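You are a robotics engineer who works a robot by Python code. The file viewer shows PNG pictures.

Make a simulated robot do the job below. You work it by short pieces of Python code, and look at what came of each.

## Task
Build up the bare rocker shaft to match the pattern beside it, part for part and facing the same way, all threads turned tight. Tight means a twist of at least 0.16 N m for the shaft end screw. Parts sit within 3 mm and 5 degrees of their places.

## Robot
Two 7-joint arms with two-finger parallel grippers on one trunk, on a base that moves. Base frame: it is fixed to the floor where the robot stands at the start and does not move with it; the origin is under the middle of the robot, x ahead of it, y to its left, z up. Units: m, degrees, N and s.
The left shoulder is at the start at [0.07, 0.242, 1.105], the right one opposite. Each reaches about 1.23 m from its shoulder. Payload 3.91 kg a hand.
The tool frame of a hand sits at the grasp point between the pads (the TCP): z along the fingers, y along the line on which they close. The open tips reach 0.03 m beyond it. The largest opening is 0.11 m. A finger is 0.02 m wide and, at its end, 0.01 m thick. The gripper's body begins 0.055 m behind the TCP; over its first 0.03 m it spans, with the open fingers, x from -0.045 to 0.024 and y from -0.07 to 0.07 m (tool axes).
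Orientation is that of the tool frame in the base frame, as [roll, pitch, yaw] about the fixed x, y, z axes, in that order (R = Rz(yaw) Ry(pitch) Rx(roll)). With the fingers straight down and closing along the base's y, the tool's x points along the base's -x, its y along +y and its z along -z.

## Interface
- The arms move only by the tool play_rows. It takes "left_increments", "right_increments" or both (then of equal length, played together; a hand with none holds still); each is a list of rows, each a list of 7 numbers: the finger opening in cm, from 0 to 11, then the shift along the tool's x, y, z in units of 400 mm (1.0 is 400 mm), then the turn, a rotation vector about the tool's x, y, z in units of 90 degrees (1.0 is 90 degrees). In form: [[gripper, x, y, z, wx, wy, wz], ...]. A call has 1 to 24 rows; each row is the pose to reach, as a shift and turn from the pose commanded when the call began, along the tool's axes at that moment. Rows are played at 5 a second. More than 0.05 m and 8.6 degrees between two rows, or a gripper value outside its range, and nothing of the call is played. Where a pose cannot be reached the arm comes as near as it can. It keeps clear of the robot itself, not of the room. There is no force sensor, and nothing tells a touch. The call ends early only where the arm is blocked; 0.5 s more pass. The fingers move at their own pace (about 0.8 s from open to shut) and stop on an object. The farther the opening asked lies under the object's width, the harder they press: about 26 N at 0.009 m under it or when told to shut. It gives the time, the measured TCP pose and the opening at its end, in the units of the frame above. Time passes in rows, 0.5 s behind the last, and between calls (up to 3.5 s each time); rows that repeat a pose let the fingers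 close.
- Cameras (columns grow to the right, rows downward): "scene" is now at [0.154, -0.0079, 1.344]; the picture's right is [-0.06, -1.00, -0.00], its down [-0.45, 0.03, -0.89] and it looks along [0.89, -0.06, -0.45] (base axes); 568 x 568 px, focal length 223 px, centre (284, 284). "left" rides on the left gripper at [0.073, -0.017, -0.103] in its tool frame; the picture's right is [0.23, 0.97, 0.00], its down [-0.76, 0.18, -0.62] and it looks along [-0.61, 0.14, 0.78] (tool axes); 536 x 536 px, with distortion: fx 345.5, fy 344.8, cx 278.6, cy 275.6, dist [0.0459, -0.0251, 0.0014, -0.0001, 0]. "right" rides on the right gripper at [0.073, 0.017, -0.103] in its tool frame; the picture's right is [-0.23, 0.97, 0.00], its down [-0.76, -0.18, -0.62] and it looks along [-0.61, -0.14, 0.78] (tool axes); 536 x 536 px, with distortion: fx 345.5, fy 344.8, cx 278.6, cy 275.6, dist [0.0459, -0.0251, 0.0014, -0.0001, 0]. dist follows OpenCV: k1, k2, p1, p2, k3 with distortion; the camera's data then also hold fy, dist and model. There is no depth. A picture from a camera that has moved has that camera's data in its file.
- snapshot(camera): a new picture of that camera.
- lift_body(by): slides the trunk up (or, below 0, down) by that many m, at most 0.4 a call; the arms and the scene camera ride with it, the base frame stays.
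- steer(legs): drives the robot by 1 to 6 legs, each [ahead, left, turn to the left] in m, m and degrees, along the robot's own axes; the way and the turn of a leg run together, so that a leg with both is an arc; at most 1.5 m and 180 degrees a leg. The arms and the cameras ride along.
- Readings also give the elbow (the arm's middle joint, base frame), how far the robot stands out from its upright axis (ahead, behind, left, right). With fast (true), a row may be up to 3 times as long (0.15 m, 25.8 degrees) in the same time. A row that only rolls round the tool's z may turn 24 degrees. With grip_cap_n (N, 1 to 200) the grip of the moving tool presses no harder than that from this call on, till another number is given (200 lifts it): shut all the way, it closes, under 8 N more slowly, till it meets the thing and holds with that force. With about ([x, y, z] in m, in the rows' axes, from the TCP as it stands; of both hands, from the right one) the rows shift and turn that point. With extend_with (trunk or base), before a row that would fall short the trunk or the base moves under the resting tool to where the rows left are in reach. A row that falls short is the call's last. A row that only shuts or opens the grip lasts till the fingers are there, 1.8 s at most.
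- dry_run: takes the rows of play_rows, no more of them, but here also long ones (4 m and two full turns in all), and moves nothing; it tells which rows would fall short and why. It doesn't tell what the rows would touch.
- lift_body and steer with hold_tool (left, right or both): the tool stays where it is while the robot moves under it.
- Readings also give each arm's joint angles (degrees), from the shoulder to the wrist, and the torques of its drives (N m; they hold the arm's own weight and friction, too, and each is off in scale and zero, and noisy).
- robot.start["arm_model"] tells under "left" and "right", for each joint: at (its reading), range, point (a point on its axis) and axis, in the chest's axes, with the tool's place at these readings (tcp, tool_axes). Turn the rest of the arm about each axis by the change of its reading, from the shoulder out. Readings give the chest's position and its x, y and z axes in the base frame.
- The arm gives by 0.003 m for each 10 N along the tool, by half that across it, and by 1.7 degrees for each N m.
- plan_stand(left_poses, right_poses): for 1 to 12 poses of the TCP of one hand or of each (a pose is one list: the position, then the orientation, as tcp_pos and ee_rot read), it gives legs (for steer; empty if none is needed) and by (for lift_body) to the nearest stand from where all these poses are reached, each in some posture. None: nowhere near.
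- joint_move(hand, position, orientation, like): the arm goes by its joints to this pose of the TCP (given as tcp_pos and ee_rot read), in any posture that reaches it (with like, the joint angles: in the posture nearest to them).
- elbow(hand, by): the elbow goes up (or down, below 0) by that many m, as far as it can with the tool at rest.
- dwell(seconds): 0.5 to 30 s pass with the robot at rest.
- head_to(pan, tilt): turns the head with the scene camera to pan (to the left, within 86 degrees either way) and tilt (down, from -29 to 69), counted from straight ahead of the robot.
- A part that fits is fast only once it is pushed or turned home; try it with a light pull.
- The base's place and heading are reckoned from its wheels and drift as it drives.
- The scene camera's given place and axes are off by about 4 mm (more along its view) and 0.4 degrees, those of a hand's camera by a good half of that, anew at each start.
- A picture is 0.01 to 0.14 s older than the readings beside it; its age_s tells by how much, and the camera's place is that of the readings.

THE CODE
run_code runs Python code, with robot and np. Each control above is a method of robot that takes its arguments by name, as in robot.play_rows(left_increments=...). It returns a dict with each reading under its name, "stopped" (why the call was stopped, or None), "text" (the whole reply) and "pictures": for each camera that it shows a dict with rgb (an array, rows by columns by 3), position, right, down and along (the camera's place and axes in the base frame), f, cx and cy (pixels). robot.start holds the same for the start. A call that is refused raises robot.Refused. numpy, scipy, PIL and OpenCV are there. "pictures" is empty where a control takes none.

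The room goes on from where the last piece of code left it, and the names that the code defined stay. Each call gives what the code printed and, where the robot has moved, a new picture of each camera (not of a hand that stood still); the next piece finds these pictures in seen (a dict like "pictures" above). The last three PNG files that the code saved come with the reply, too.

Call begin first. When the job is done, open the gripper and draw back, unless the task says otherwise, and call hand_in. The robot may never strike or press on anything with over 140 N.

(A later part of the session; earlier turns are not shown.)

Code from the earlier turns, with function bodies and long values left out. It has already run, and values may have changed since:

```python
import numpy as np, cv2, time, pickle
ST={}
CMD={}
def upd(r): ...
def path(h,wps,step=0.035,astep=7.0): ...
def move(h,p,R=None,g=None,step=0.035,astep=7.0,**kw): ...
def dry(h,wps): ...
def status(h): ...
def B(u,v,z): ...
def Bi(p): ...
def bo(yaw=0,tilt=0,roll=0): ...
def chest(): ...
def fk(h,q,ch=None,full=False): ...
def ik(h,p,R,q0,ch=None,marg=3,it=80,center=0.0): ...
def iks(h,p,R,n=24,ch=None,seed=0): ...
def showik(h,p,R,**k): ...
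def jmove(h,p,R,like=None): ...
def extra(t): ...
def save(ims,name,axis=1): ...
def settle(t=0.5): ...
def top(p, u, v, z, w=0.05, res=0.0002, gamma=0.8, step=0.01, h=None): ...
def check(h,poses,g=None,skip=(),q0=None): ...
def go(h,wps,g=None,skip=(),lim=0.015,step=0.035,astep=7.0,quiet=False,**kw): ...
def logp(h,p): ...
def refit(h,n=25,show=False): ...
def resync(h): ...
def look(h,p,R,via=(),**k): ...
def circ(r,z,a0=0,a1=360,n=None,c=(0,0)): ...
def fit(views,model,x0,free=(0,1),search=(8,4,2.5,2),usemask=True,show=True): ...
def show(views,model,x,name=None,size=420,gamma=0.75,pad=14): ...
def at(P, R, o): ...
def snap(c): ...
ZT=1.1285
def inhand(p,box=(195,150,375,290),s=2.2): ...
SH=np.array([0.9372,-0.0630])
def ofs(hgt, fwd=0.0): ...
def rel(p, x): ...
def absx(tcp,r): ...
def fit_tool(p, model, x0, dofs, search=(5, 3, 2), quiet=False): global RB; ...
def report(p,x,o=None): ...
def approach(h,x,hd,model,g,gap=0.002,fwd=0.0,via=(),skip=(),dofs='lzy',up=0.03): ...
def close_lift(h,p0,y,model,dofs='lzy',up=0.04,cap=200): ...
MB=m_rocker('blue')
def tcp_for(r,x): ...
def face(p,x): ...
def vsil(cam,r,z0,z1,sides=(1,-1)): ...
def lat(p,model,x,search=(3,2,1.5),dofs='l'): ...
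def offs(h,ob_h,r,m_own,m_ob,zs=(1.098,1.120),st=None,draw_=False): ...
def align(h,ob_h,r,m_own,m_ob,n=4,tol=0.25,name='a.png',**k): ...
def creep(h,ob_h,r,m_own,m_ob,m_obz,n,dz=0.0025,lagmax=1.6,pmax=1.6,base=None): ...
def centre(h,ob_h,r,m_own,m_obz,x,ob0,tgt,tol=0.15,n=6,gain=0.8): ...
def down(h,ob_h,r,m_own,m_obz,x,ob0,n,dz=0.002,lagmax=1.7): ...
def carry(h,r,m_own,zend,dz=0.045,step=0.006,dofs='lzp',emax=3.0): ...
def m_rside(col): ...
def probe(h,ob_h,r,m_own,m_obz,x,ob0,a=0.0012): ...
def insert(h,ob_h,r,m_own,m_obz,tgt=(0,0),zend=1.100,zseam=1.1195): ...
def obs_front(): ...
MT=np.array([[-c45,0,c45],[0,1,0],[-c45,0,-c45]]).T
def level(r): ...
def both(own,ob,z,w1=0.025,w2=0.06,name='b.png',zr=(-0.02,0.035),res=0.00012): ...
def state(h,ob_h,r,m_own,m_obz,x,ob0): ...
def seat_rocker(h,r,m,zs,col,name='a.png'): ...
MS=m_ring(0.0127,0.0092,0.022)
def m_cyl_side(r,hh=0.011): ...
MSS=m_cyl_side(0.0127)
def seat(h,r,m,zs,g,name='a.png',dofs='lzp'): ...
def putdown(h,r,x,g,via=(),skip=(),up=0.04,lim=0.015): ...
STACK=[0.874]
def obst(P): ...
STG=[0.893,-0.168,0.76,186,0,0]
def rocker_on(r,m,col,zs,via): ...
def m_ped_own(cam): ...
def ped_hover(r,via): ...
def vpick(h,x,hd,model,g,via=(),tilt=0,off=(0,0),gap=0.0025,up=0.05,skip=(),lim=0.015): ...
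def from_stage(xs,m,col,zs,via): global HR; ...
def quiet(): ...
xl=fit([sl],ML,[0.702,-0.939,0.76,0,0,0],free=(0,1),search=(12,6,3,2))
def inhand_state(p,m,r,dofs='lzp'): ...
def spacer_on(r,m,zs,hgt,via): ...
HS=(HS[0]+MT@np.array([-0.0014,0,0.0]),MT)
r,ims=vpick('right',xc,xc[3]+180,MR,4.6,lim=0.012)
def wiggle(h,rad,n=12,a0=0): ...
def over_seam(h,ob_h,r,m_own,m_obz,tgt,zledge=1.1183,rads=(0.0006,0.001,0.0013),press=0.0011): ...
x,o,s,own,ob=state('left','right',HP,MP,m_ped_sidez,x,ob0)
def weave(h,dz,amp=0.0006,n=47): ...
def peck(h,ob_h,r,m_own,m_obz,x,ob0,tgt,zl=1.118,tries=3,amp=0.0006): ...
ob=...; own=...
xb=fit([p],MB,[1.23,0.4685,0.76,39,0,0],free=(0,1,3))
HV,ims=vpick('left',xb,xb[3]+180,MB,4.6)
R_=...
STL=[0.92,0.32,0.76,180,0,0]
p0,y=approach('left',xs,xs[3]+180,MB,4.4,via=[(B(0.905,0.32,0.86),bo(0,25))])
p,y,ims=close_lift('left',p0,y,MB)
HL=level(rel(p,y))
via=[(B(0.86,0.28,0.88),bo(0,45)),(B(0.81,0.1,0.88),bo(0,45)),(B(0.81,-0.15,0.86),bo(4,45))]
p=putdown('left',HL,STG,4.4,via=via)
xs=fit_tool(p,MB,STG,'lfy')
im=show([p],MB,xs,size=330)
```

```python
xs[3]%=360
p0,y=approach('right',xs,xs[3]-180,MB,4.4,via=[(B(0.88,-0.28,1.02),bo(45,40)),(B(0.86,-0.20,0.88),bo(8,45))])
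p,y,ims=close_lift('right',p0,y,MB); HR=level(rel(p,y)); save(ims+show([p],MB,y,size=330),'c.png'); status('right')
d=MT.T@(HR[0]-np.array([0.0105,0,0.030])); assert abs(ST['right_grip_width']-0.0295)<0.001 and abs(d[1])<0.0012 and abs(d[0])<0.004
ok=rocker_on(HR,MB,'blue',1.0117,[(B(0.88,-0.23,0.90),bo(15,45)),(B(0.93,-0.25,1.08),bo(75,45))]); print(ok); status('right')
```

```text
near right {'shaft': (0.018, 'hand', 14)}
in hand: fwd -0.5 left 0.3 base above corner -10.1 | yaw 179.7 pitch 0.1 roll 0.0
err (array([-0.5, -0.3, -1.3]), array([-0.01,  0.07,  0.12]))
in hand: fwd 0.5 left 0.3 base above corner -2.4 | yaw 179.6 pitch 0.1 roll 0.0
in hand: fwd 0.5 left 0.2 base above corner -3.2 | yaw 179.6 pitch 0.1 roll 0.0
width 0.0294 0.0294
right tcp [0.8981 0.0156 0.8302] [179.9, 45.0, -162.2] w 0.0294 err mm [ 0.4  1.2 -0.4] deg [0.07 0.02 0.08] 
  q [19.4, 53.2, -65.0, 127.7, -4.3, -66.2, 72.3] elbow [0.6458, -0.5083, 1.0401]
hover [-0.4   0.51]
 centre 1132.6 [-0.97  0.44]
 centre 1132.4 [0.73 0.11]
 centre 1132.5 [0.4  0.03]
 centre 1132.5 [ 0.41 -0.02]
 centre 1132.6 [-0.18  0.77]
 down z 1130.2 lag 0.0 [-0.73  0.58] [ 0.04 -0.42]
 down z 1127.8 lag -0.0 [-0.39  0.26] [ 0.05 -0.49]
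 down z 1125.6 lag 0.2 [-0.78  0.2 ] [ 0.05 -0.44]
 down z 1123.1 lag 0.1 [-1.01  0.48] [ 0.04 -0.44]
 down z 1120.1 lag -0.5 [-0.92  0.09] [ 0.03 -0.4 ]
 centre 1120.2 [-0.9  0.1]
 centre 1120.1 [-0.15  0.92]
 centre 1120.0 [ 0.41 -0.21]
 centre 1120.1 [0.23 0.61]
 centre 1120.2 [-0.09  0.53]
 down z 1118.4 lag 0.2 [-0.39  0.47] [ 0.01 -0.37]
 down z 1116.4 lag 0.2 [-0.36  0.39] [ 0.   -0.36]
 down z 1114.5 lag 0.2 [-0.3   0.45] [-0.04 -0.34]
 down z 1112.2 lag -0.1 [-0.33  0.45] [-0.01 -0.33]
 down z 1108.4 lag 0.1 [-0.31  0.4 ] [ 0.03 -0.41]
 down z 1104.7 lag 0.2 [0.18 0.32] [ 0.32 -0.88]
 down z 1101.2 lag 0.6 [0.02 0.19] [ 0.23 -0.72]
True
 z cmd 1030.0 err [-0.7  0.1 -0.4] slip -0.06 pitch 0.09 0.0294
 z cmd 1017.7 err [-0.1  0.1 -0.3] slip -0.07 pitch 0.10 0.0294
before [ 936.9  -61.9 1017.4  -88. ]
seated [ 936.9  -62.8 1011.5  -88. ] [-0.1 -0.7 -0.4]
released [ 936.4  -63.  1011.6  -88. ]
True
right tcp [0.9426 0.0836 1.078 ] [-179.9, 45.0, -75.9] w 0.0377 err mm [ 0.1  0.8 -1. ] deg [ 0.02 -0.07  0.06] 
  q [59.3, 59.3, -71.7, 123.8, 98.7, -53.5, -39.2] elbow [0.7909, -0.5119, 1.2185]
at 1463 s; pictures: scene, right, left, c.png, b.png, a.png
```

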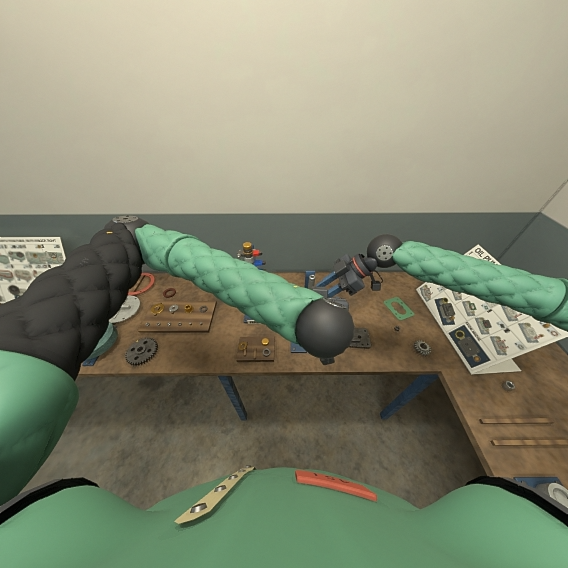

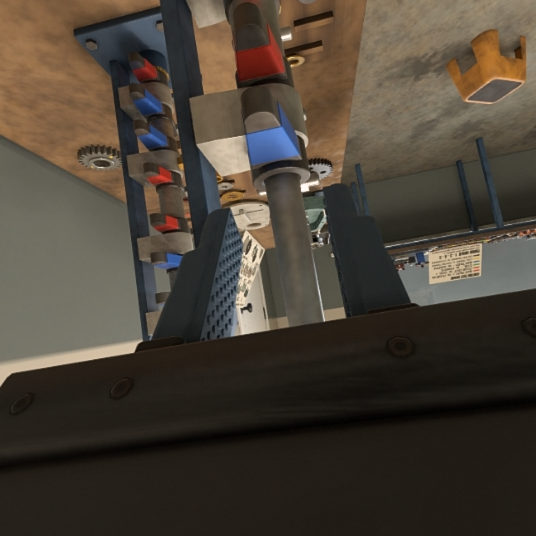

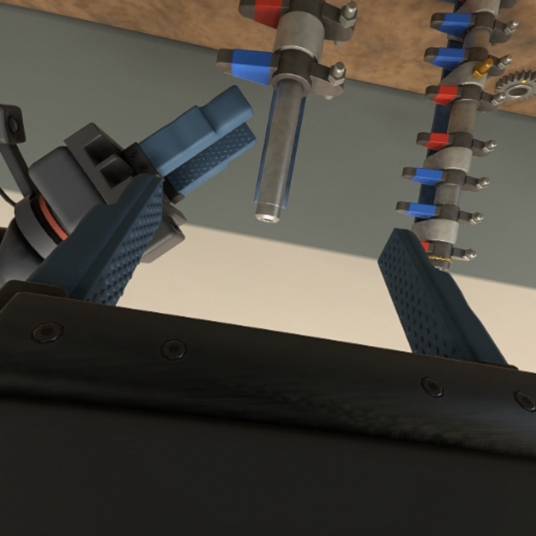

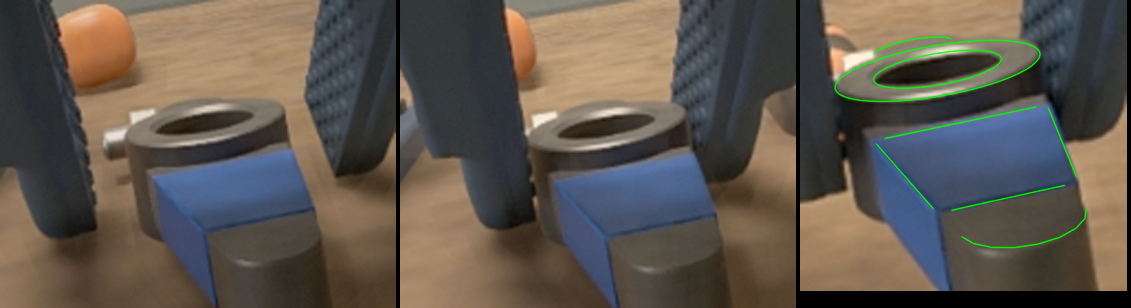

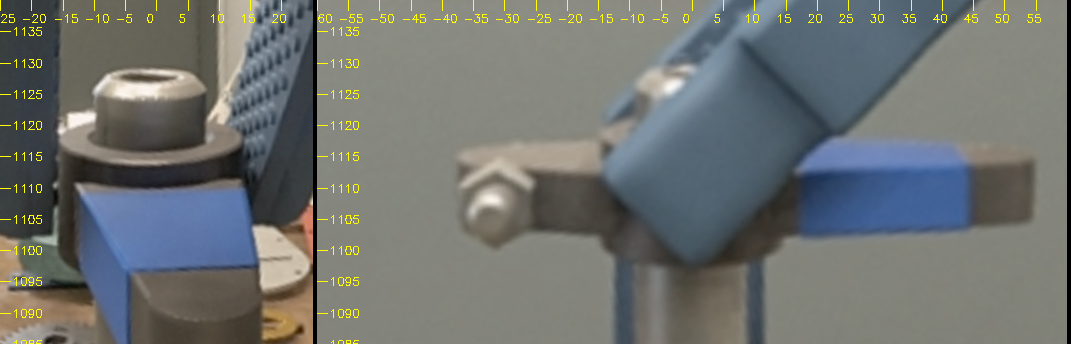

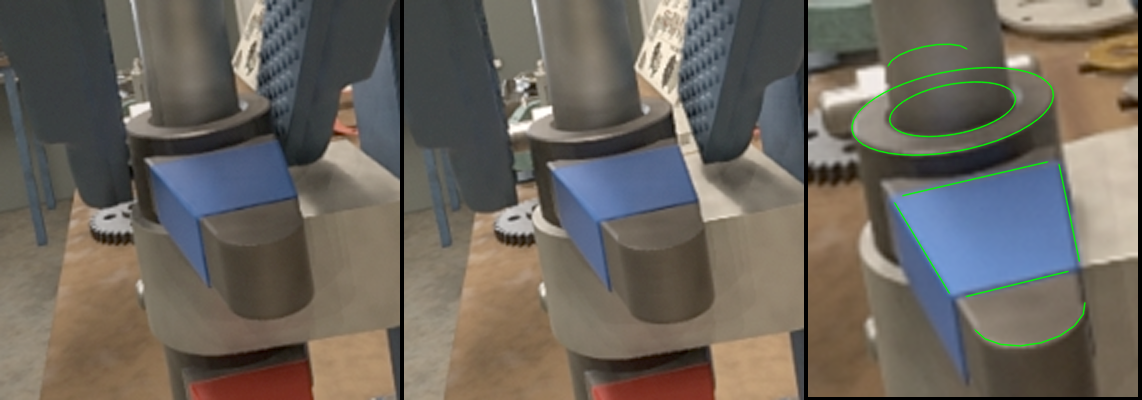

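```python
for hd in(0,20): showik('right',B(0.745,-0.755,0.79),bo(hd,45)); print()
p=look('right',B(0.715,-0.755,0.87),bo(10,15),via=[(B(0.93,-0.25,1.15),bo(85,40)),(B(0.80,-0.45,1.08),bo(50,20)),(B(0.70,-0.70,0.98),bo(15,15))],g=6); status('right')
save([top(p,0.76,-0.755,0.782,w=0.04,res=0.00025)],'a.png'); print(xl,HS)
```

```text
[ 22.  95. -87. 100. 104.  20. -14.] margin 44 elbow(B) [ 0.4  -0.76  1.38]
   [-26.  23.  45. 100.  62. -59. -42.] margin 40 elbow(B) [ 0.21 -0.45  0.91]
   [ -2.   6.  65. 100.  44. -84. -61.] margin 29 elbow(B) [ 0.4  -0.31  0.83]
   [-42.  41.  32. 100.  72. -36. -29.] margin 24 elbow(B) [ 0.16 -0.59  1.05]
   [155.  82. 134. 100. 105.  26. -11.] margin 13 elbow(B) [ 0.44 -0.76  1.4 ]
   [  40.    2.  103.  100.    5. -103. -102.] margin 12 elbow(B) [ 0.74 -0.27  0.94]
   [ 82.  28. 139. 100. 137.  85.  29.] margin 8 elbow(B) [ 0.86 -0.49  1.27]
   [ 20.  95. -85. 100. -76. -20. 166.] margin 6 elbow(B) [ 0.4  -0.76  1.38]
   [158.  83. 132. 100. -75. -26. 169.] margin 3 elbow(B) [ 0.44 -0.76  1.39]

   [-29.  31.  41.  94.  79. -64. -61.] margin 37 elbow(B) [ 0.21 -0.52  0.96]
   [-13.  18.  54.  94.  63. -84. -68.] margin 31 elbow(B) [ 0.31 -0.41  0.87]
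   [-41.  44.  32.  94.  94. -46. -60.] margin 25 elbow(B) [ 0.18 -0.61  1.06]
   [  64.   96. -124.   94.   37.   19.   33.] margin 23 elbow(B) [ 0.37 -0.76  1.36]
   [-44.  47.  31.  94. -83.  42. 120.] margin 22 elbow(B) [ 0.18 -0.63  1.09]
   [   0.   95.  -66.   94. -126.  -24. -159.] margin 13 elbow(B) [ 0.41 -0.76  1.38]
   [156.  83. 135.  94.  61.  27.  17.] margin 12 elbow(B) [ 0.44 -0.76  1.39]
   [ 81.  30. 138.  94. 123.  90.  19.] margin 9 elbow(B) [ 0.85 -0.51  1.26]
   [ 144.  142. -144.   94.  -93.   54.  120.] margin 3 elbow(B) [ 0.18 -0.57  1.01]
   [  54.   11.  115.   94.  -21. -112. -134.] margin 3 elbow(B) [ 0.81 -0.36  1.04]

near right {'shaft': (0.036, 'hand', 0)}
right tcp [ 0.8533 -0.5938  0.8689] [180.0, 14.7, -158.3] w 0.0594 err mm [-0.8 -0.9 -1. ] deg [-0.11  0.27 -0.09] 
  q [49.3, 104.1, -96.7, 107.4, 86.8, -28.1, -6.9] elbow [0.4682, -0.6675, 1.4294]
[ 0.7053 -0.939   0.76    0.      0.      0.    ] (array([0.0129, 0.0007, 0.035 ]), array([[-0.7071,  0.    , -0.7071],
       [ 0.    ,  1.    ,  0.    ],
       [ 0.7071,  0.    , -0.7071]]))
at 1471 s; pictures: scene, right, a.png
```

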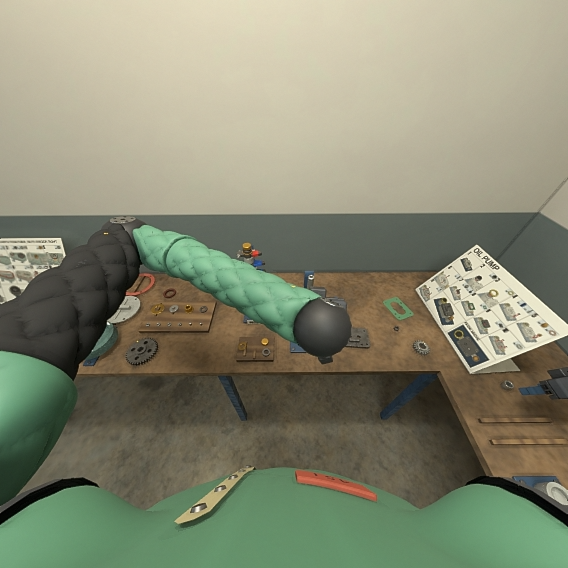

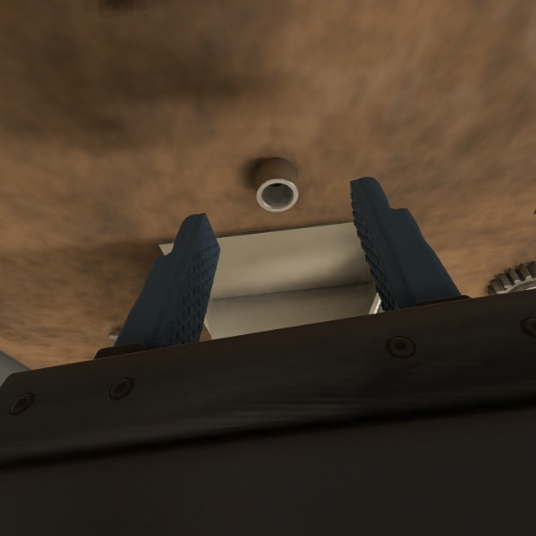

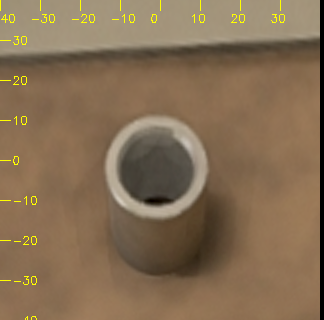

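```python
xs=fit([p],MS,[0.758,-0.754,0.76,0,0,0],free=(0,1)); show([p],MS,xs,'a.png',size=250)
for hd in(-40,-25,30,45):
    R=bo(hd,45); P_=at(B(*xs[:3]),R,ofs(-0.002,0)); wps=[(P_+[0,0,0.04],R),(P_,R)]
    print(hd,check('right',path('right',wps),4.0)); print(dry('right',wps))
```

```text
fit [ 758.2 -753.9  760.     0.     0.     0. ] res px 0.25 n 148
-40 ({'pattern': (0.697, 'upper', 10), 'shaft': (0.528, 'upper', 10), 'wall': (0.249, 'hand', 0), 'bench': (0.002, 'hand', 10), 'card2': (1.307, 'upper', 0), 'card': (0.017, 'hand', 10), 'other': (0.214, 'upper', 10)}, 0.00016949409827145154, array([  84.4778,   93.9697, -142.4409,  108.5793,   -9.0253,  -43.4344,  126.5868]))
every row is in reach
-25 ({'pattern': (0.697, 'upper', 8), 'shaft': (0.528, 'upper', 8), 'wall': (0.248, 'hand', 0), 'bench': (0.002, 'hand', 8), 'card2': (1.307, 'upper', 0), 'card': (0.022, 'hand', 8), 'other': (0.213, 'upper', 6)}, 0.00010897572304856958, array([  89.2006,   97.7604, -146.    ,  106.473 ,  -20.4837,  -30.3252,  122.2301]))
every row is in reach
30 ({'pattern': (0.697, 'upper', 7), 'shaft': (0.528, 'upper', 7), 'wall': (0.199, 'hand', 5), 'bench': (0.002, 'hand', 7), 'card2': (1.307, 'upper', 0), 'card': (0.02, 'hand', 7), 'other': (0.213, 'upper', 5)}, 0.01964590972662116, array([  97.3686,  102.0172, -146.    ,   92.9713,  163.    ,  -23.6872, -105.8454]))
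every row is in reach
45 ({'pattern': (0.697, 'upper', 8), 'shaft': (0.528, 'upper', 8), 'wall': (0.168, 'hand', 6), 'bench': (0.002, 'hand', 8), 'card2': (1.307, 'upper', 0), 'card': (0.015, 'hand', 6), 'other': (0.213, 'upper', 7)}, 0.01992772864695431, array([  95.8818,   98.025 , -146.    ,   88.0586,  163.    ,  -35.5409, -115.0521]))
every row is in reach
at 1471 s; pictures: scene, a.png
```

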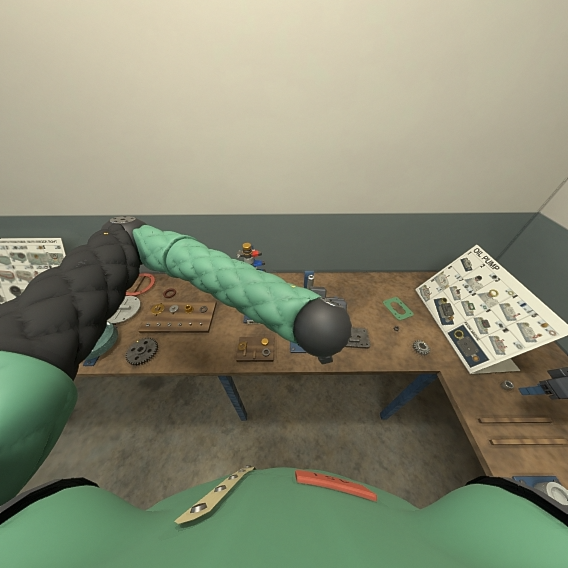

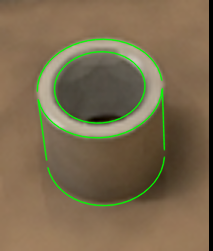

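```python
p0,y=approach('right',xs,-25,MS,4.0,dofs='lz'); status('right')
p,y,ims=close_lift('right',p0,y,MS,dofs='lz'); HS=(rel(p,y)[0],MT); save(ims+show([p],MS,y,size=330),'c.png'); status('right'); print(HS[0])
```

```text
near right {'card': (0.022, 'hand', 6)}
in hand: fwd 0.1 left 0.6 base above corner -11.0 | yaw 25.1 pitch -0.1 roll 0.2
err (array([-0.2, -0.4,  0.5]), array([-0.16,  0.06, -0.15]))
in hand: fwd -0.0 left 0.5 base above corner -3.5 | yaw 25.2 pitch -0.1 roll 0.2
right tcp [ 0.8833 -0.5789  0.7914] [-179.7, 45.1, 166.9] w 0.0406 err mm [0.2 0.3 0.8] deg [-0.23 -0.05 -0.11] 
  q [82.7, 97.1, -140.8, 106.9, -22.8, -31.5, 125.5] elbow [0.4975, -0.667, 1.346]
in hand: fwd -0.0 left -1.0 base above corner -3.2 | yaw 25.2 pitch -0.1 roll 0.2
width 0.0244 0.0244
right tcp [ 0.8829 -0.5784  0.8327] [-179.8, 44.9, 166.8] w 0.0244 err mm [-0.2  0.8  2.1] deg [-0.11  0.13 -0.14] 
  q [75.6, 100.4, -130.4, 110.3, -17.0, -30.4, 118.3] elbow [0.4711, -0.6709, 1.3675]
[ 0.0128 -0.001   0.0323]
at 1480 s; pictures: scene, right, c.png
```

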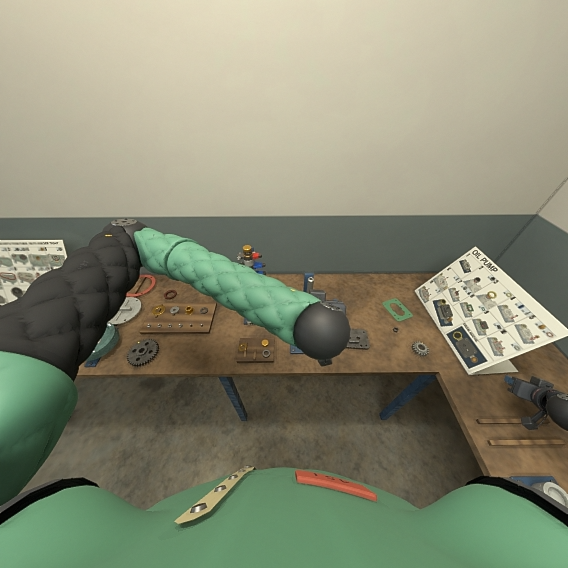

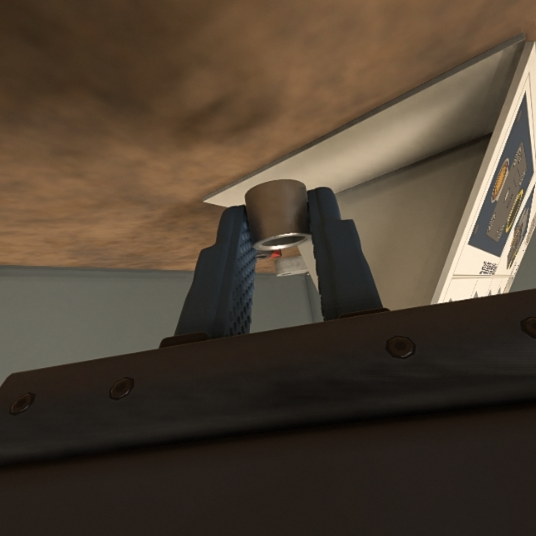

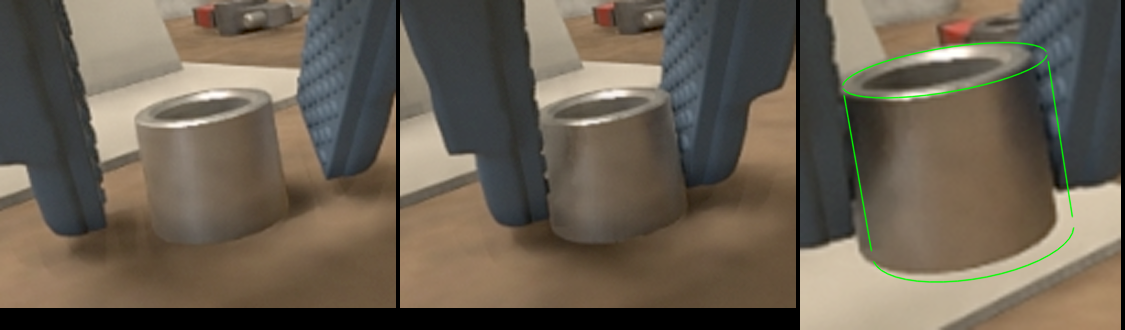

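```python
y1=fit_tool(p,MS,y,'lzpr',search=(6,4,2.5,2)); report(p,y1)
y2=fit_tool(p,MS,y1,'flzpr',search=(4,2.5,2)); report(p,y2)
y3=fit_tool(p,MS,y,'flzp',search=(6,4,2.5,2)); report(p,y3)
save([inhand(p,(220,160,340,270),3.5)]+show([p],MS,y1,size=380)+show([p],MS,y2,size=380)+show([p],MS,y3,size=380),'a.png')
```

```text
in hand: fwd -0.0 left -2.6 base above corner -3.1 | yaw 24.9 pitch 9.0 roll -2.7
in hand: fwd 4.1 left -2.1 base above corner -4.5 | yaw 25.1 pitch 6.4 roll -1.5
in hand: fwd 8.1 left -0.3 base above corner -5.9 | yaw 25.2 pitch 3.7 roll 1.9
at 1480 s; pictures: a.png
```

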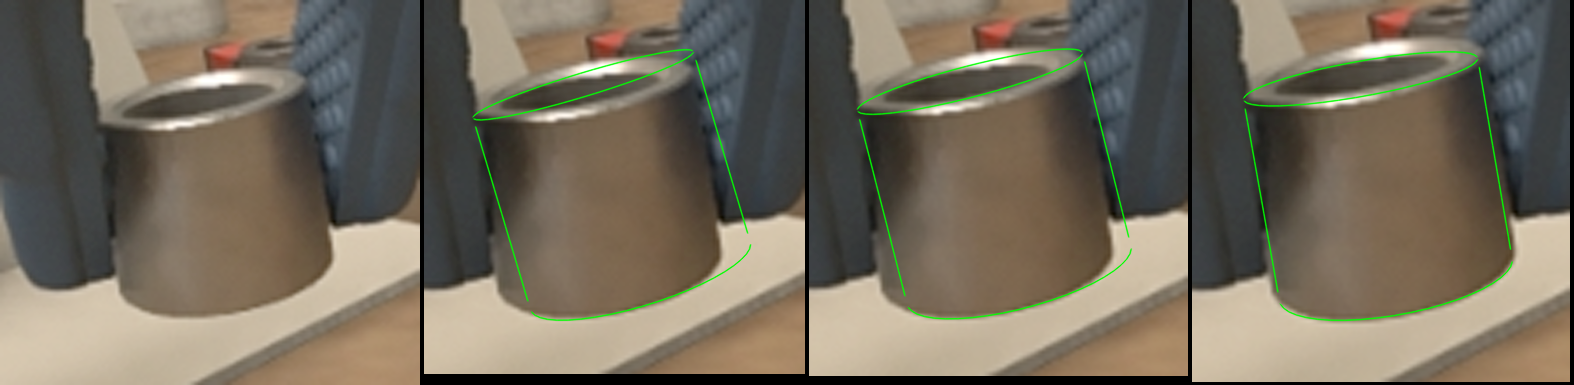

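```python
c0=np.array([0.0105,0,0.030]); ims=[]
for f,l,z in((0,0.3,-3.4),(0,0.3,-2.4),(1.5,0.3,-2.8)):
    rr=(c0+MT@np.array([f,l,z])/1000,MT); ims+=show([p],MS,absx(p['tcp'],rr),size=380)
rr=(c0+MT@np.array([0,0.3,-2.8])/1000,MT)
y1=fit_tool(p,MS,absx(p['tcp'],rr),'lz',search=(2,1.5)); report(p,y1); ims+=show([p],MS,y1,size=380)
save(ims,'a.png'); save(show([p0],MS,fit_tool(p0,MS,xs,'lz'),size=380),'b.png')
```

```text
in hand: fwd 0.0 left -0.8 base above corner -3.2 | yaw 0.0 pitch -0.0 roll 0.0
at 1480 s; pictures: a.png, b.png
```

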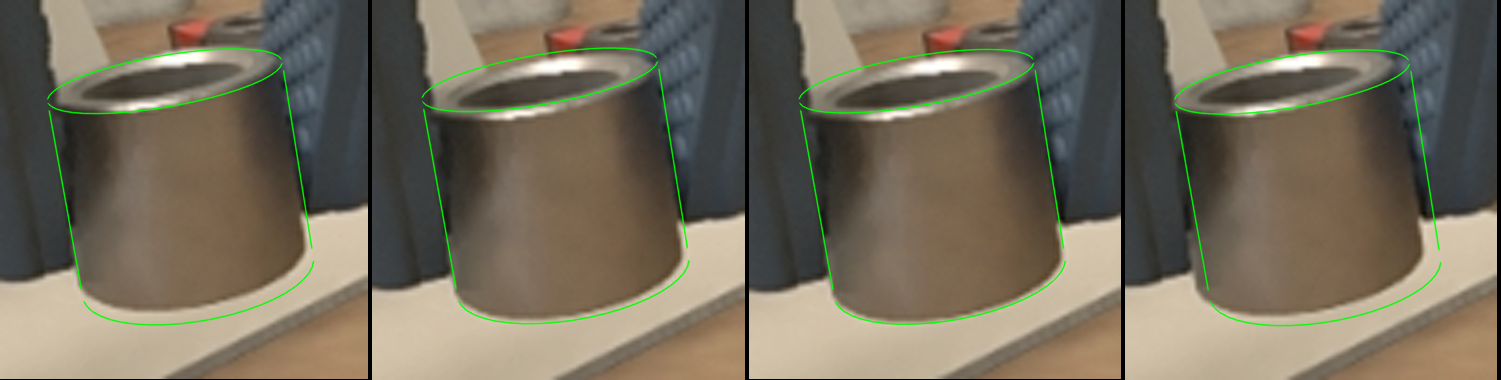

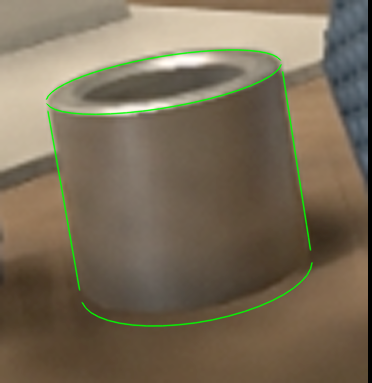

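```python
HS=(c0+MT@np.array([0.3,0.3,-3.0])/1000,MT)
def MS2(cam):
    a=np.degrees(np.arctan2(cam[1],cam[0])); r=0.0124
    return [circ(r,0.0217,a+100,a+260),circ(r,0.0005,a-70,a+70)]+vsil(cam,r,0.001,0.005)
MS2.ring=True
y1=fit_tool(p,MS2,absx(p['tcp'],HS),'lz',search=(3,2,1.5)); report(p,y1); show([p],MS2,y1,'a.png',size=300)
go('right',[(B(0.70,-0.70,0.92),bo(-20,45)),(B(0.74,-0.52,1.05),bo(15,45)),(B(0.90,-0.28,1.17),bo(85,45))]); status('right')
showik('right',*CMD['right'])
```

```text
in hand: fwd 0.3 left 0.5 base above corner -2.7 | yaw 0.0 pitch -0.0 roll 0.0
right tcp [ 0.9382 -0.0876  1.1704] [179.9, 45.0, -83.3] w 0.0244 err mm [-0.   2.4  0.4] deg [-0.01  0.07 -0.03] 
  q [-28.9, 131.2, 0.9, 128.5, 2.0, 28.0, 70.8] elbow [0.7162, -0.4845, 1.6688]
   [-31. 124.   7. 127. -16.  30.  87.] margin 17 elbow(B) [ 0.59 -0.67  1.62]
   [-36. 112.  18. 127. -38.  35. 108.] margin 17 elbow(B) [ 0.56 -0.71  1.53]
   [ 16.  62. -11. 127. 102. -77. -42.] margin 17 elbow(B) [ 0.51 -0.69  1.14]
   [  91.   81. -101.  127.  -60.   50.  126.] margin 17 elbow(B) [ 0.52 -0.75  1.37]
   [128. -18. 141. 127.  82.  86.   5.] margin 5 elbow(B) [ 0.83 -0.08  1.67]
   [ -31.  143.   -5.  127. -152.  -32. -133.] margin 4 elbow(B) [ 0.65 -0.55  1.72]
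at 1484 s; pictures: scene, right, a.png
```

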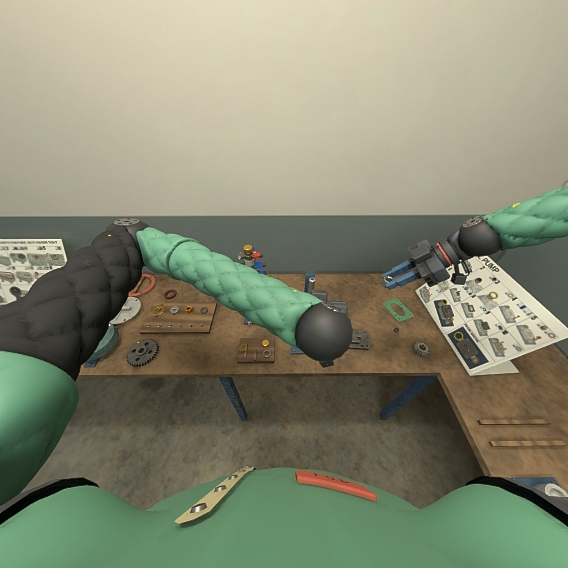

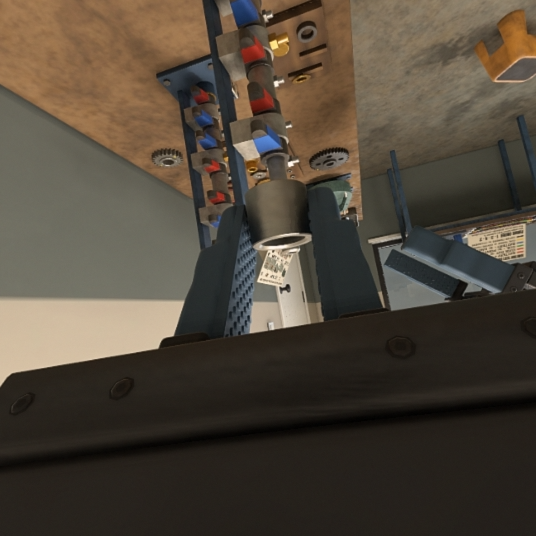

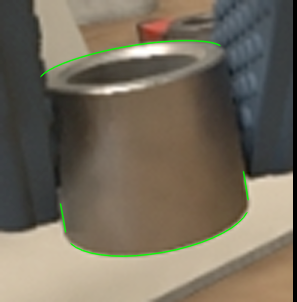

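```python
go('right',[(B(0.82,-0.45,1.22),bo(75,40))])
q,e=ik('right',B(0.84,-0.46,1.2),bo(75,35),[65,60,-85,120,100,-50,-40],center=15); print(q.round(0),e)
r=jmove('right',B(0.84,-0.46,1.2),bo(75,35),like=q); print(extra(r['text'])); p=resync('right'); status('right')
y1=fit_tool(p,MS2,absx(p['tcp'],HS),'lz',search=(3,2,1.5)); print((MT.T@(rel(p,y1)[0]-c0)*1000).round(1))
P_,R_=tcp_for(HS,[SH[0],SH[1],ZT+0.03,90,0,0])
go('right',[(B(0.945,-0.17,1.18),bo(88,45)),(P_,R_)],quiet=True); obs_front(); settle(); p=snap('right'); logp('right',p); refit('right')
move('right',*tcp_for(HS,[SH[0],SH[1],ZT+0.004,90,0,0]),step=0.008); settle(0.8)
own,ob,o,ims=offs('right','left',HS,MS2,MSS,draw_=True); print('hover',np.round(o,2)); both(own,ob,ZT,w2=0.03); save(ims,'a.png'); status('right')
```

```text
[ 68.  99. -73. 126. 119. -63. -56.] 2.3099912200726343e-05
Traceback (most recent call last):
  File "code143", line 3, in <module>
    r=jmove('right',B(0.84,-0.46,1.2),bo(75,35),like=q); print(extra(r['text'])); p=resync('right'); status('right')
Refused: it found no way there; nothing moved
at 1486 s; pictures: scene, right
```

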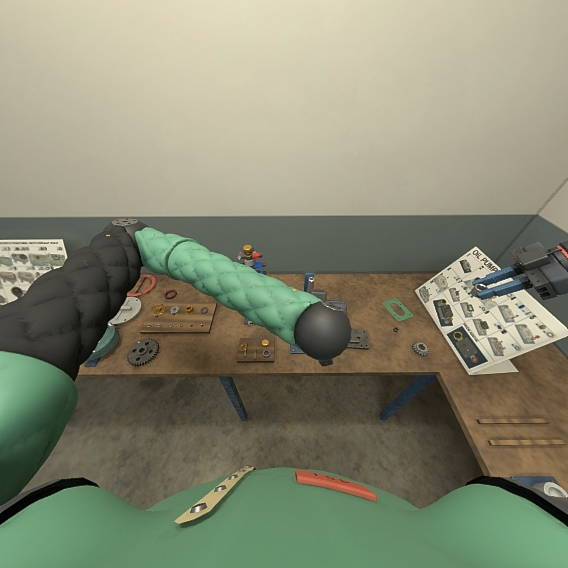

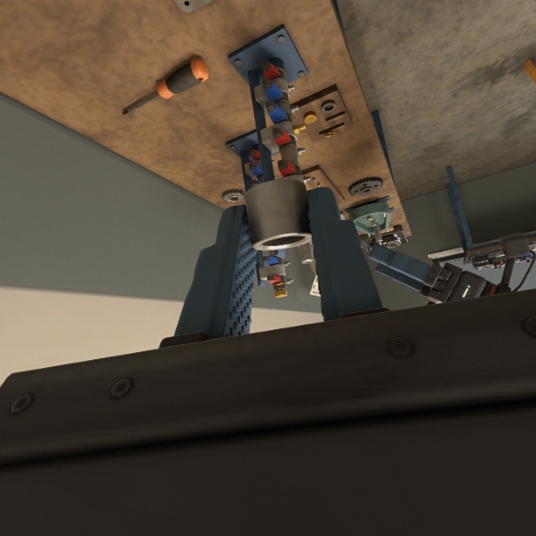

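```python
status('right')
r=upd(robot.elbow(hand='right',by=-0.3)); print(r['stopped'],extra(r['text'])); resync('right'); status('right')
showik('right',*CMD['right'])
```

```text
right tcp [ 0.8914 -0.2718  1.2204] [-179.8, 40.1, -93.2] w 0.0244 err mm [-3.3  1.   0.4] deg [ 0.09 -0.16 -0.13] 
  q [-1.4, 133.6, -31.5, 129.4, -0.6, 37.4, 68.6] elbow [0.5543, -0.5194, 1.7337]
None 
right tcp [ 0.894  -0.2705  1.2208] [-179.8, 40.0, -93.2] w 0.0244 err mm [0.8 0.4 0.3] deg [-0.   -0.03 -0.02] 
  q [63.0, 103.5, -68.4, 129.4, -54.3, 58.1, 119.6] elbow [0.4688, -0.669, 1.4388]
   [-32.  71.  41. 128. -69.  79. 132.] margin 16 elbow(B) [ 0.34 -0.74  1.23]
   [ 16. 115. -35. 128. -36.  44. 102.] margin 16 elbow(B) [ 0.37 -0.72  1.59]
   [-21.  66.  35. 128. 108. -86. -46.] margin 16 elbow(B) [ 0.35 -0.72  1.18]
   [ 52. 104. -59. 128. -52.  56. 118.] margin 16 elbow(B) [ 0.33 -0.75  1.45]
   [ 94. 101. -96. 128. -60.  64. 124.] margin 16 elbow(B) [ 0.33 -0.76  1.37]
   [125.  -9. 121. 128.  74.  91.   0.] margin 14 elbow(B) [ 0.85 -0.17  1.67]
   [ 144.    8.  136.  128. -119.  -66. -169.] margin 3 elbow(B) [ 0.73 -0.32  1.8 ]
   [ -13.  144.  -31.  128. -158.  -39. -133.] margin 3 elbow(B) [ 0.52 -0.56  1.79]
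at 1490 s; pictures: scene
```

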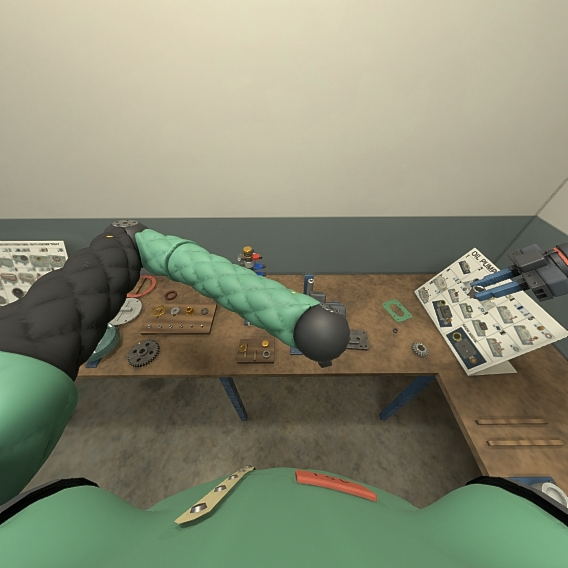

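```python
P_,R_=tcp_for(HS,[SH[0],SH[1],ZT+0.03,90,0,0])
go('right',[(B(0.945,-0.17,1.18),bo(88,45)),(P_,R_)],quiet=True); obs_front(); settle(); p=snap('right'); logp('right',p); refit('right')
y1=fit_tool(p,MS2,absx(p['tcp'],HS),'lz',search=(3,2,1.5)); print((MT.T@(rel(p,y1)[0]-c0)*1000).round(1))
move('right',*tcp_for(HS,[SH[0],SH[1],ZT+0.004,90,0,0]),step=0.008); settle(0.8)
own,ob,o,ims=offs('right','left',HS,MS2,MSS,draw_=True); print('hover',np.round(o,2)); both(own,ob,ZT,w2=0.03); save(ims,'a.png'); status('right')
print(dry('right',[tcp_for(HS,[SH[0],SH[1],1.0297,90,0,0])]))
```

```text
[ 0.3  0.6 -2.7]
hover [-1.83  0.95]
right tcp [0.9353 0.1163 1.1644] [-179.9, 45.0, -78.2] w 0.0244 err mm [1.8 0.  0.3] deg [ 0.01 -0.07 -0.07] 
  q [65.2, 56.8, -71.0, 126.5, -82.5, 55.2, 151.4] elbow [0.8138, -0.4952, 1.2581]
every row is in reach
at 1496 s; pictures: scene, right, b.png, a.png
```

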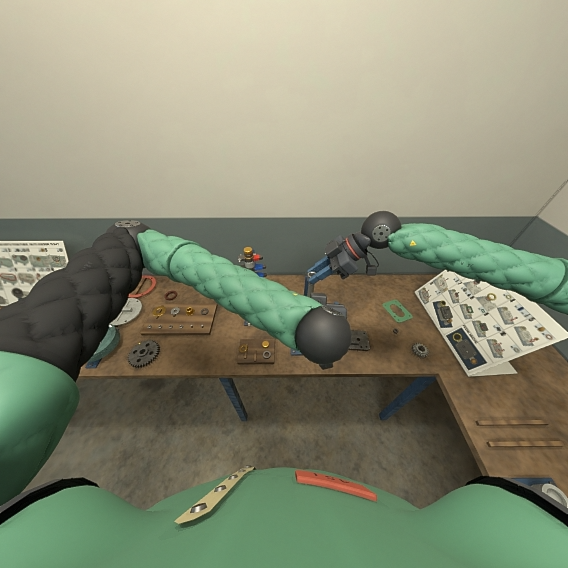

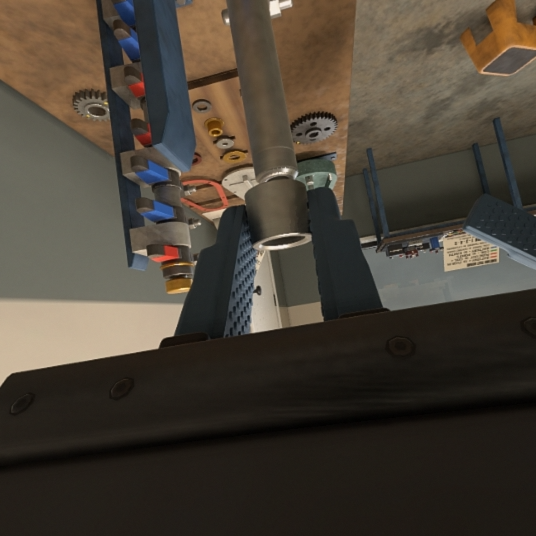

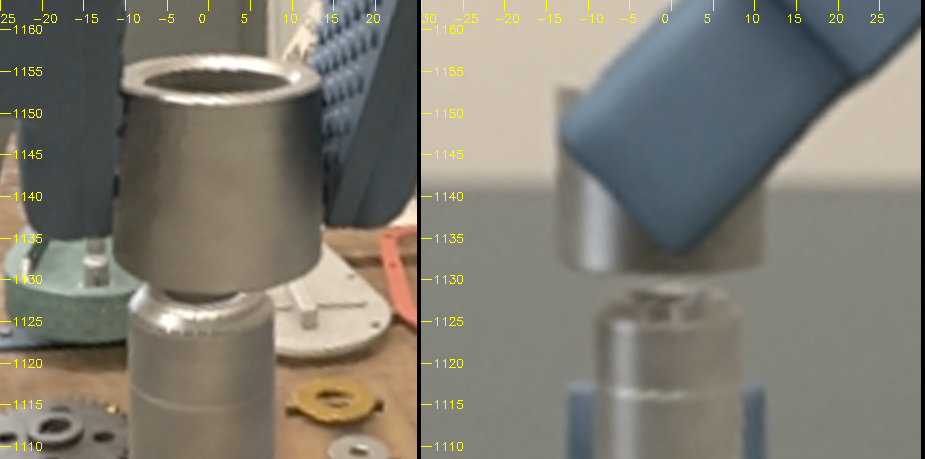

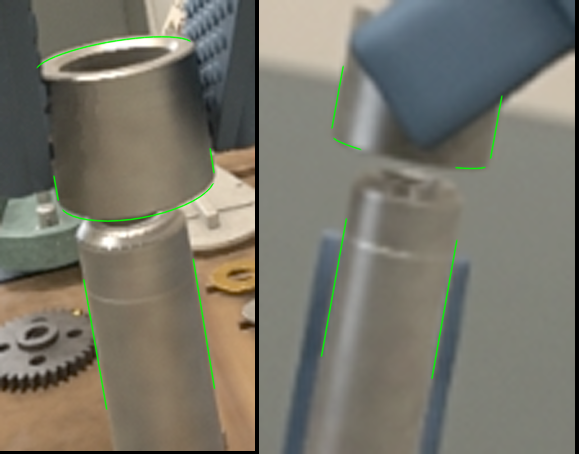

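```python
HS=(c0+MT@np.array([0.3,0.55,-2.7])/1000,MT)
own,ob,ok=insert('right','left',HS,MS2,MSS); print(ok); both(own,ob,1.105,w2=0.03,res=0.00016)
if ok: seat('right',HS,MS2,1.0297,3.5,dofs='lz'); STACK[0]=1.0517
status('right')
```

```text
centre 1132.4 [-1.91  0.95]
 centre 1132.0 [0.66 0.69]
 centre 1132.0 [-0.6   0.43]
 centre 1131.6 [ 0.7  -0.12]
 centre 1131.6 [ 0.68 -0.09]
 down z 1129.0 lag 0.0 [0.17 0.33] [0.04 0.  ]
 down z 1126.2 lag -0.1 [ 0.59 -0.16] [0.08 0.  ]
 down z 1123.9 lag 0.3 [0.39 0.21] [0.09 0.  ]
 down z 1120.5 lag -0.4 [0.33 0.03] [0.06 0.  ]
 down z 1118.0 lag -0.4 [ 0.14 -0.24] [0.1 0. ]
 centre 1118.1 [ 0.09 -0.26]
 centre 1118.1 [ 0.07 -0.28]
 centre 1118.1 [ 0.07 -0.27]
 centre 1118.7 [-0.13  0.45]
 centre 1118.7 [-0.14  0.41]
 down z 1116.1 lag -0.5 [-0.37  0.18] [ 0.11 -0.  ]
 down z 1114.6 lag -0.1 [0.15 0.46] [ 0.11 -0.  ]
 down z 1112.5 lag -0.2 [0.35 0.22] [0.11 0.  ]
 down z 1111.3 lag 0.6 [0.34 0.01] [0.1 0. ]
 down z 1106.9 lag -0.5 [0.34 0.02] [0.09 0.  ]
 down z 1103.5 lag -0.2 [ 0.42 -0.03] [0.15 0.  ]
 down z 1099.9 lag 0.1 [ 0.08 -0.3 ] [0.22 0.  ]
True
 z cmd 1035.7 err [-0.1  0.  -0.3] slip -0.13 pitch 0.00 0.0244
seated [ 0.4 -0.2 -0.1]
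right tcp [0.9408 0.0793 1.0952] [-179.8, 45.2, -78.3] w 0.0349 err mm [ 0.8 -0.9 -1.5] deg [ 0.22 -0.1  -0.24] 
  q [59.9, 60.4, -72.7, 124.9, -82.6, 51.6, 143.4] elbow [0.7838, -0.5229, 1.2394]
at 1529 s; pictures: scene, right, b.png, a.png
```

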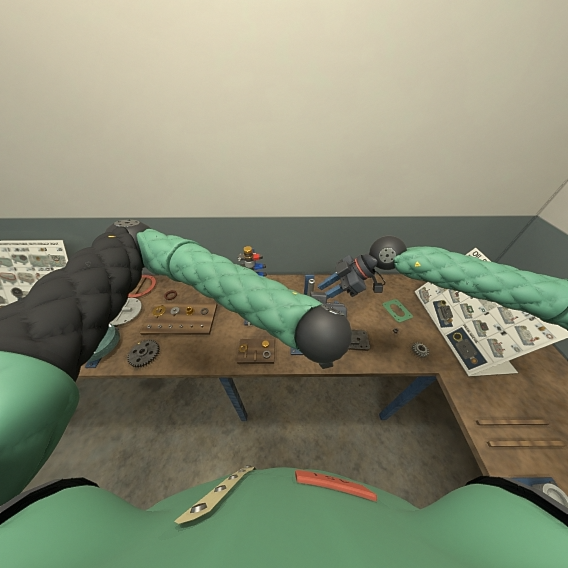

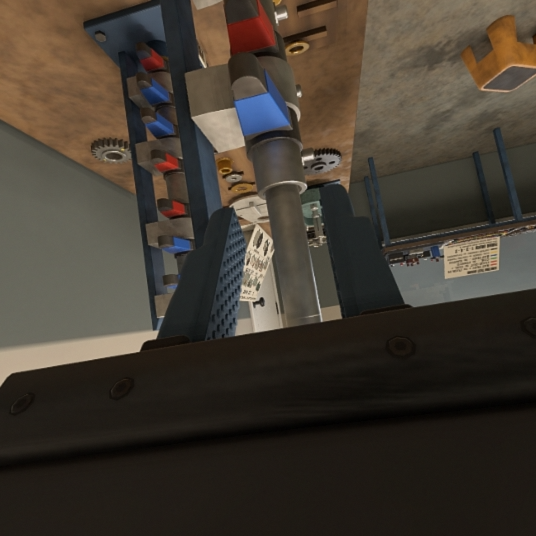

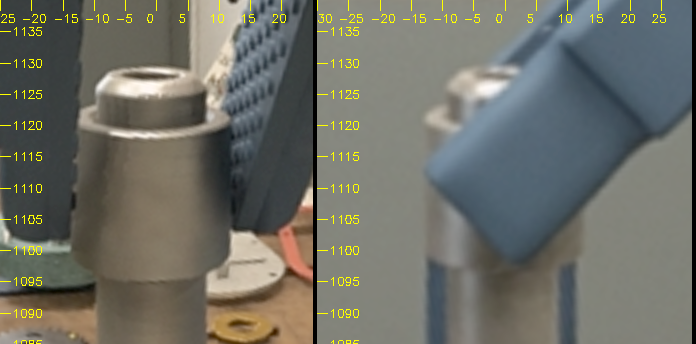

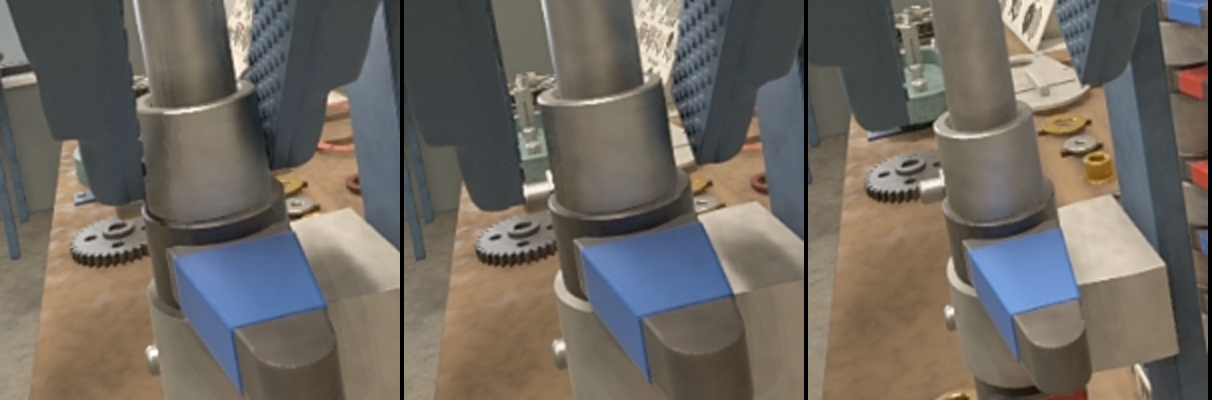

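```python
go('right',[(B(0.93,-0.20,1.15),bo(88,45)),(B(0.88,-0.36,1.18),bo(70,20))],g=6)
print(ST['text'])
c,Rc=chest(); print(Bi(c),Bi(fk('right',ST['right_joint angles'],None,True)[2][1]))
for du,dv,dz in((0.14,-0.19,0),(0.14,-0.19,-0.1),(0.16,-0.21,-0.1)):
    ch=(c+B(du,dv,dz),Rc); print(du,dv,dz)
    for nm,P_,hd in(('blueD',B(1.272,-0.988,0.793),60),('blueD',B(1.272,-0.988,0.793),-120),('pedD',B(1.124,-0.975,0.793),-90),('pedD',B(1.124,-0.975,0.793),90)):
        o=iks('right',P_,bo(hd,0),n=10,ch=ch); print(' ',nm,hd,[(q.round(0).tolist(),round(m),e.round(2).tolist()) for q,m,e in o[:2]])
```

```text
near right {'shaft': (0.037, 'hand', 0)}
time: 1530.8
left_tcp_pos: [0.8099, 0.1141, 1.1636]
left_ee_rot: [-179.9, 51.7, -173.3]
left_grip_width: 0.0996
left_joint angles: [78.2, 17.3, -96.5, 142.0, 26.1, -115.1, 107.5]
left_joint torques: [30.28, -2.82, 16.78, 2.88, -0.74, -0.59, -0.62]
left_elbow: [0.8157, 0.5709, 1.2713]
right_tcp_pos: [0.9353, -0.1713, 1.1785]
right_ee_rot: [-179.9, 20.1, -98.1]
right_grip_width: 0.0597
right_joint angles: [65.8, 84.9, -67.2, 131.9, -84.6, 71.9, 155.0]
right_joint torques: [19.12, 11.67, 15.29, 1.4, -0.02, 0.04, 0.12]
right_elbow: [0.6234, -0.641, 1.3588]
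right joints allow a turn about the tool's z of: [10.0, -320.0]
trunk travel left (down, up): [-0.827, 0.113]
robot x, y, heading: [0.3159, 0.0907, 11.4]
stands out: [0.689, 0.27, 0.452, 0.869]
chest position: [0.3282, 0.0898, 1.3805]
chest axes: [[0.9795, 0.2014, -0.0073], [-0.2014, 0.9795, 0.0038], [0.0079, -0.0022, 1.0]]
head pan, tilt: [-0.1, 45.1]
[0.3396 0.0208 1.3805] [ 0.3996 -0.2202  1.3808]
0.14 -0.19 0
  blueD 60 [([58.0, 18.0, 79.0, 35.0, -55.0, -77.0, -115.0], 33, [0.97, -0.61, 1.12]), ([58.0, 51.0, -79.0, 35.0, -90.0, 66.0, 102.0], 33, [0.85, -0.81, 1.19])]
  blueD -120 [([66.0, 18.0, 104.0, 35.0, -81.0, -68.0, 62.0], 33, [1.0, -0.62, 1.17]), ([54.0, 51.0, -68.0, 35.0, 83.0, -68.0, 101.0], 33, [0.85, -0.81, 1.17])]
  pedD -90 [([58.0, 71.0, -93.0, 68.0, -87.0, 55.0, -94.0], 54, [0.72, -0.91, 1.27]), ([23.0, 65.0, -39.0, 68.0, 73.0, -70.0, 84.0], 45, [0.66, -0.89, 1.16])]
  pedD 90 [([47.0, 71.0, -77.0, 68.0, -92.0, 59.0, 86.0], 56, [0.7, -0.91, 1.24]), ([17.0, 60.0, -25.0, 68.0, -115.0, 76.0, 82.0], 39, [0.65, -0.87, 1.12])]
0.14 -0.19 -0.1
  blueD 60 [([63.0, 59.0, -79.0, 48.0, -92.0, 71.0, 108.0], 44, [0.82, -0.86, 1.14]), ([65.0, 13.0, 85.0, 48.0, 115.0, 82.0, 58.0], 33, [1.01, -0.57, 1.07])]
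  blueD -120 [([72.0, 59.0, -97.0, 48.0, -81.0, 66.0, -72.0], 46, [0.83, -0.86, 1.18]), ([62.0, 59.0, -78.0, 48.0, -93.0, 72.0, -72.0], 43, [0.82, -0.86, 1.14])]
  pedD -90 [([66.0, 77.0, -94.0, 76.0, -89.0, 62.0, -91.0], 53, [0.68, -0.93, 1.21]), ([26.0, 72.0, -39.0, 76.0, 76.0, -75.0, 87.0], 40, [0.65, -0.92, 1.12])]
  pedD 90 [([52.0, 77.0, -75.0, 76.0, -93.0, 66.0, 89.0], 49, [0.67, -0.93, 1.19]), ([76.0, 77.0, -106.0, 76.0, -86.0, 60.0, 89.0], 41, [0.69, -0.93, 1.23])]
0.16 -0.21 -0.1
  blueD 60 [([61.0, 62.0, -79.0, 56.0, -93.0, 71.0, 113.0], 44, [0.81, -0.89, 1.15]), ([65.0, 9.0, 86.0, 56.0, 115.0, 83.0, 54.0], 32, [1.04, -0.55, 1.06])]
  blueD -120 [([72.0, 63.0, -98.0, 56.0, -84.0, 65.0, -67.0], 49, [0.82, -0.89, 1.19]), ([60.0, 62.0, -77.0, 56.0, -94.0, 71.0, -67.0], 44, [0.81, -0.89, 1.15])]
  pedD -90 [([66.0, 79.0, -94.0, 81.0, -90.0, 62.0, -88.0], 53, [0.68, -0.95, 1.22]), ([17.0, 72.0, -31.0, 81.0, 75.0, -76.0, 90.0], 39, [0.64, -0.94, 1.12])]
  pedD 90 [([50.0, 79.0, -75.0, 81.0, -94.0, 65.0, 92.0], 50, [0.67, -0.95, 1.2]), ([75.0, 79.0, -106.0, 81.0, -88.0, 60.0, 92.0], 41, [0.69, -0.95, 1.23])]
at 1531 s; pictures: scene, right
```

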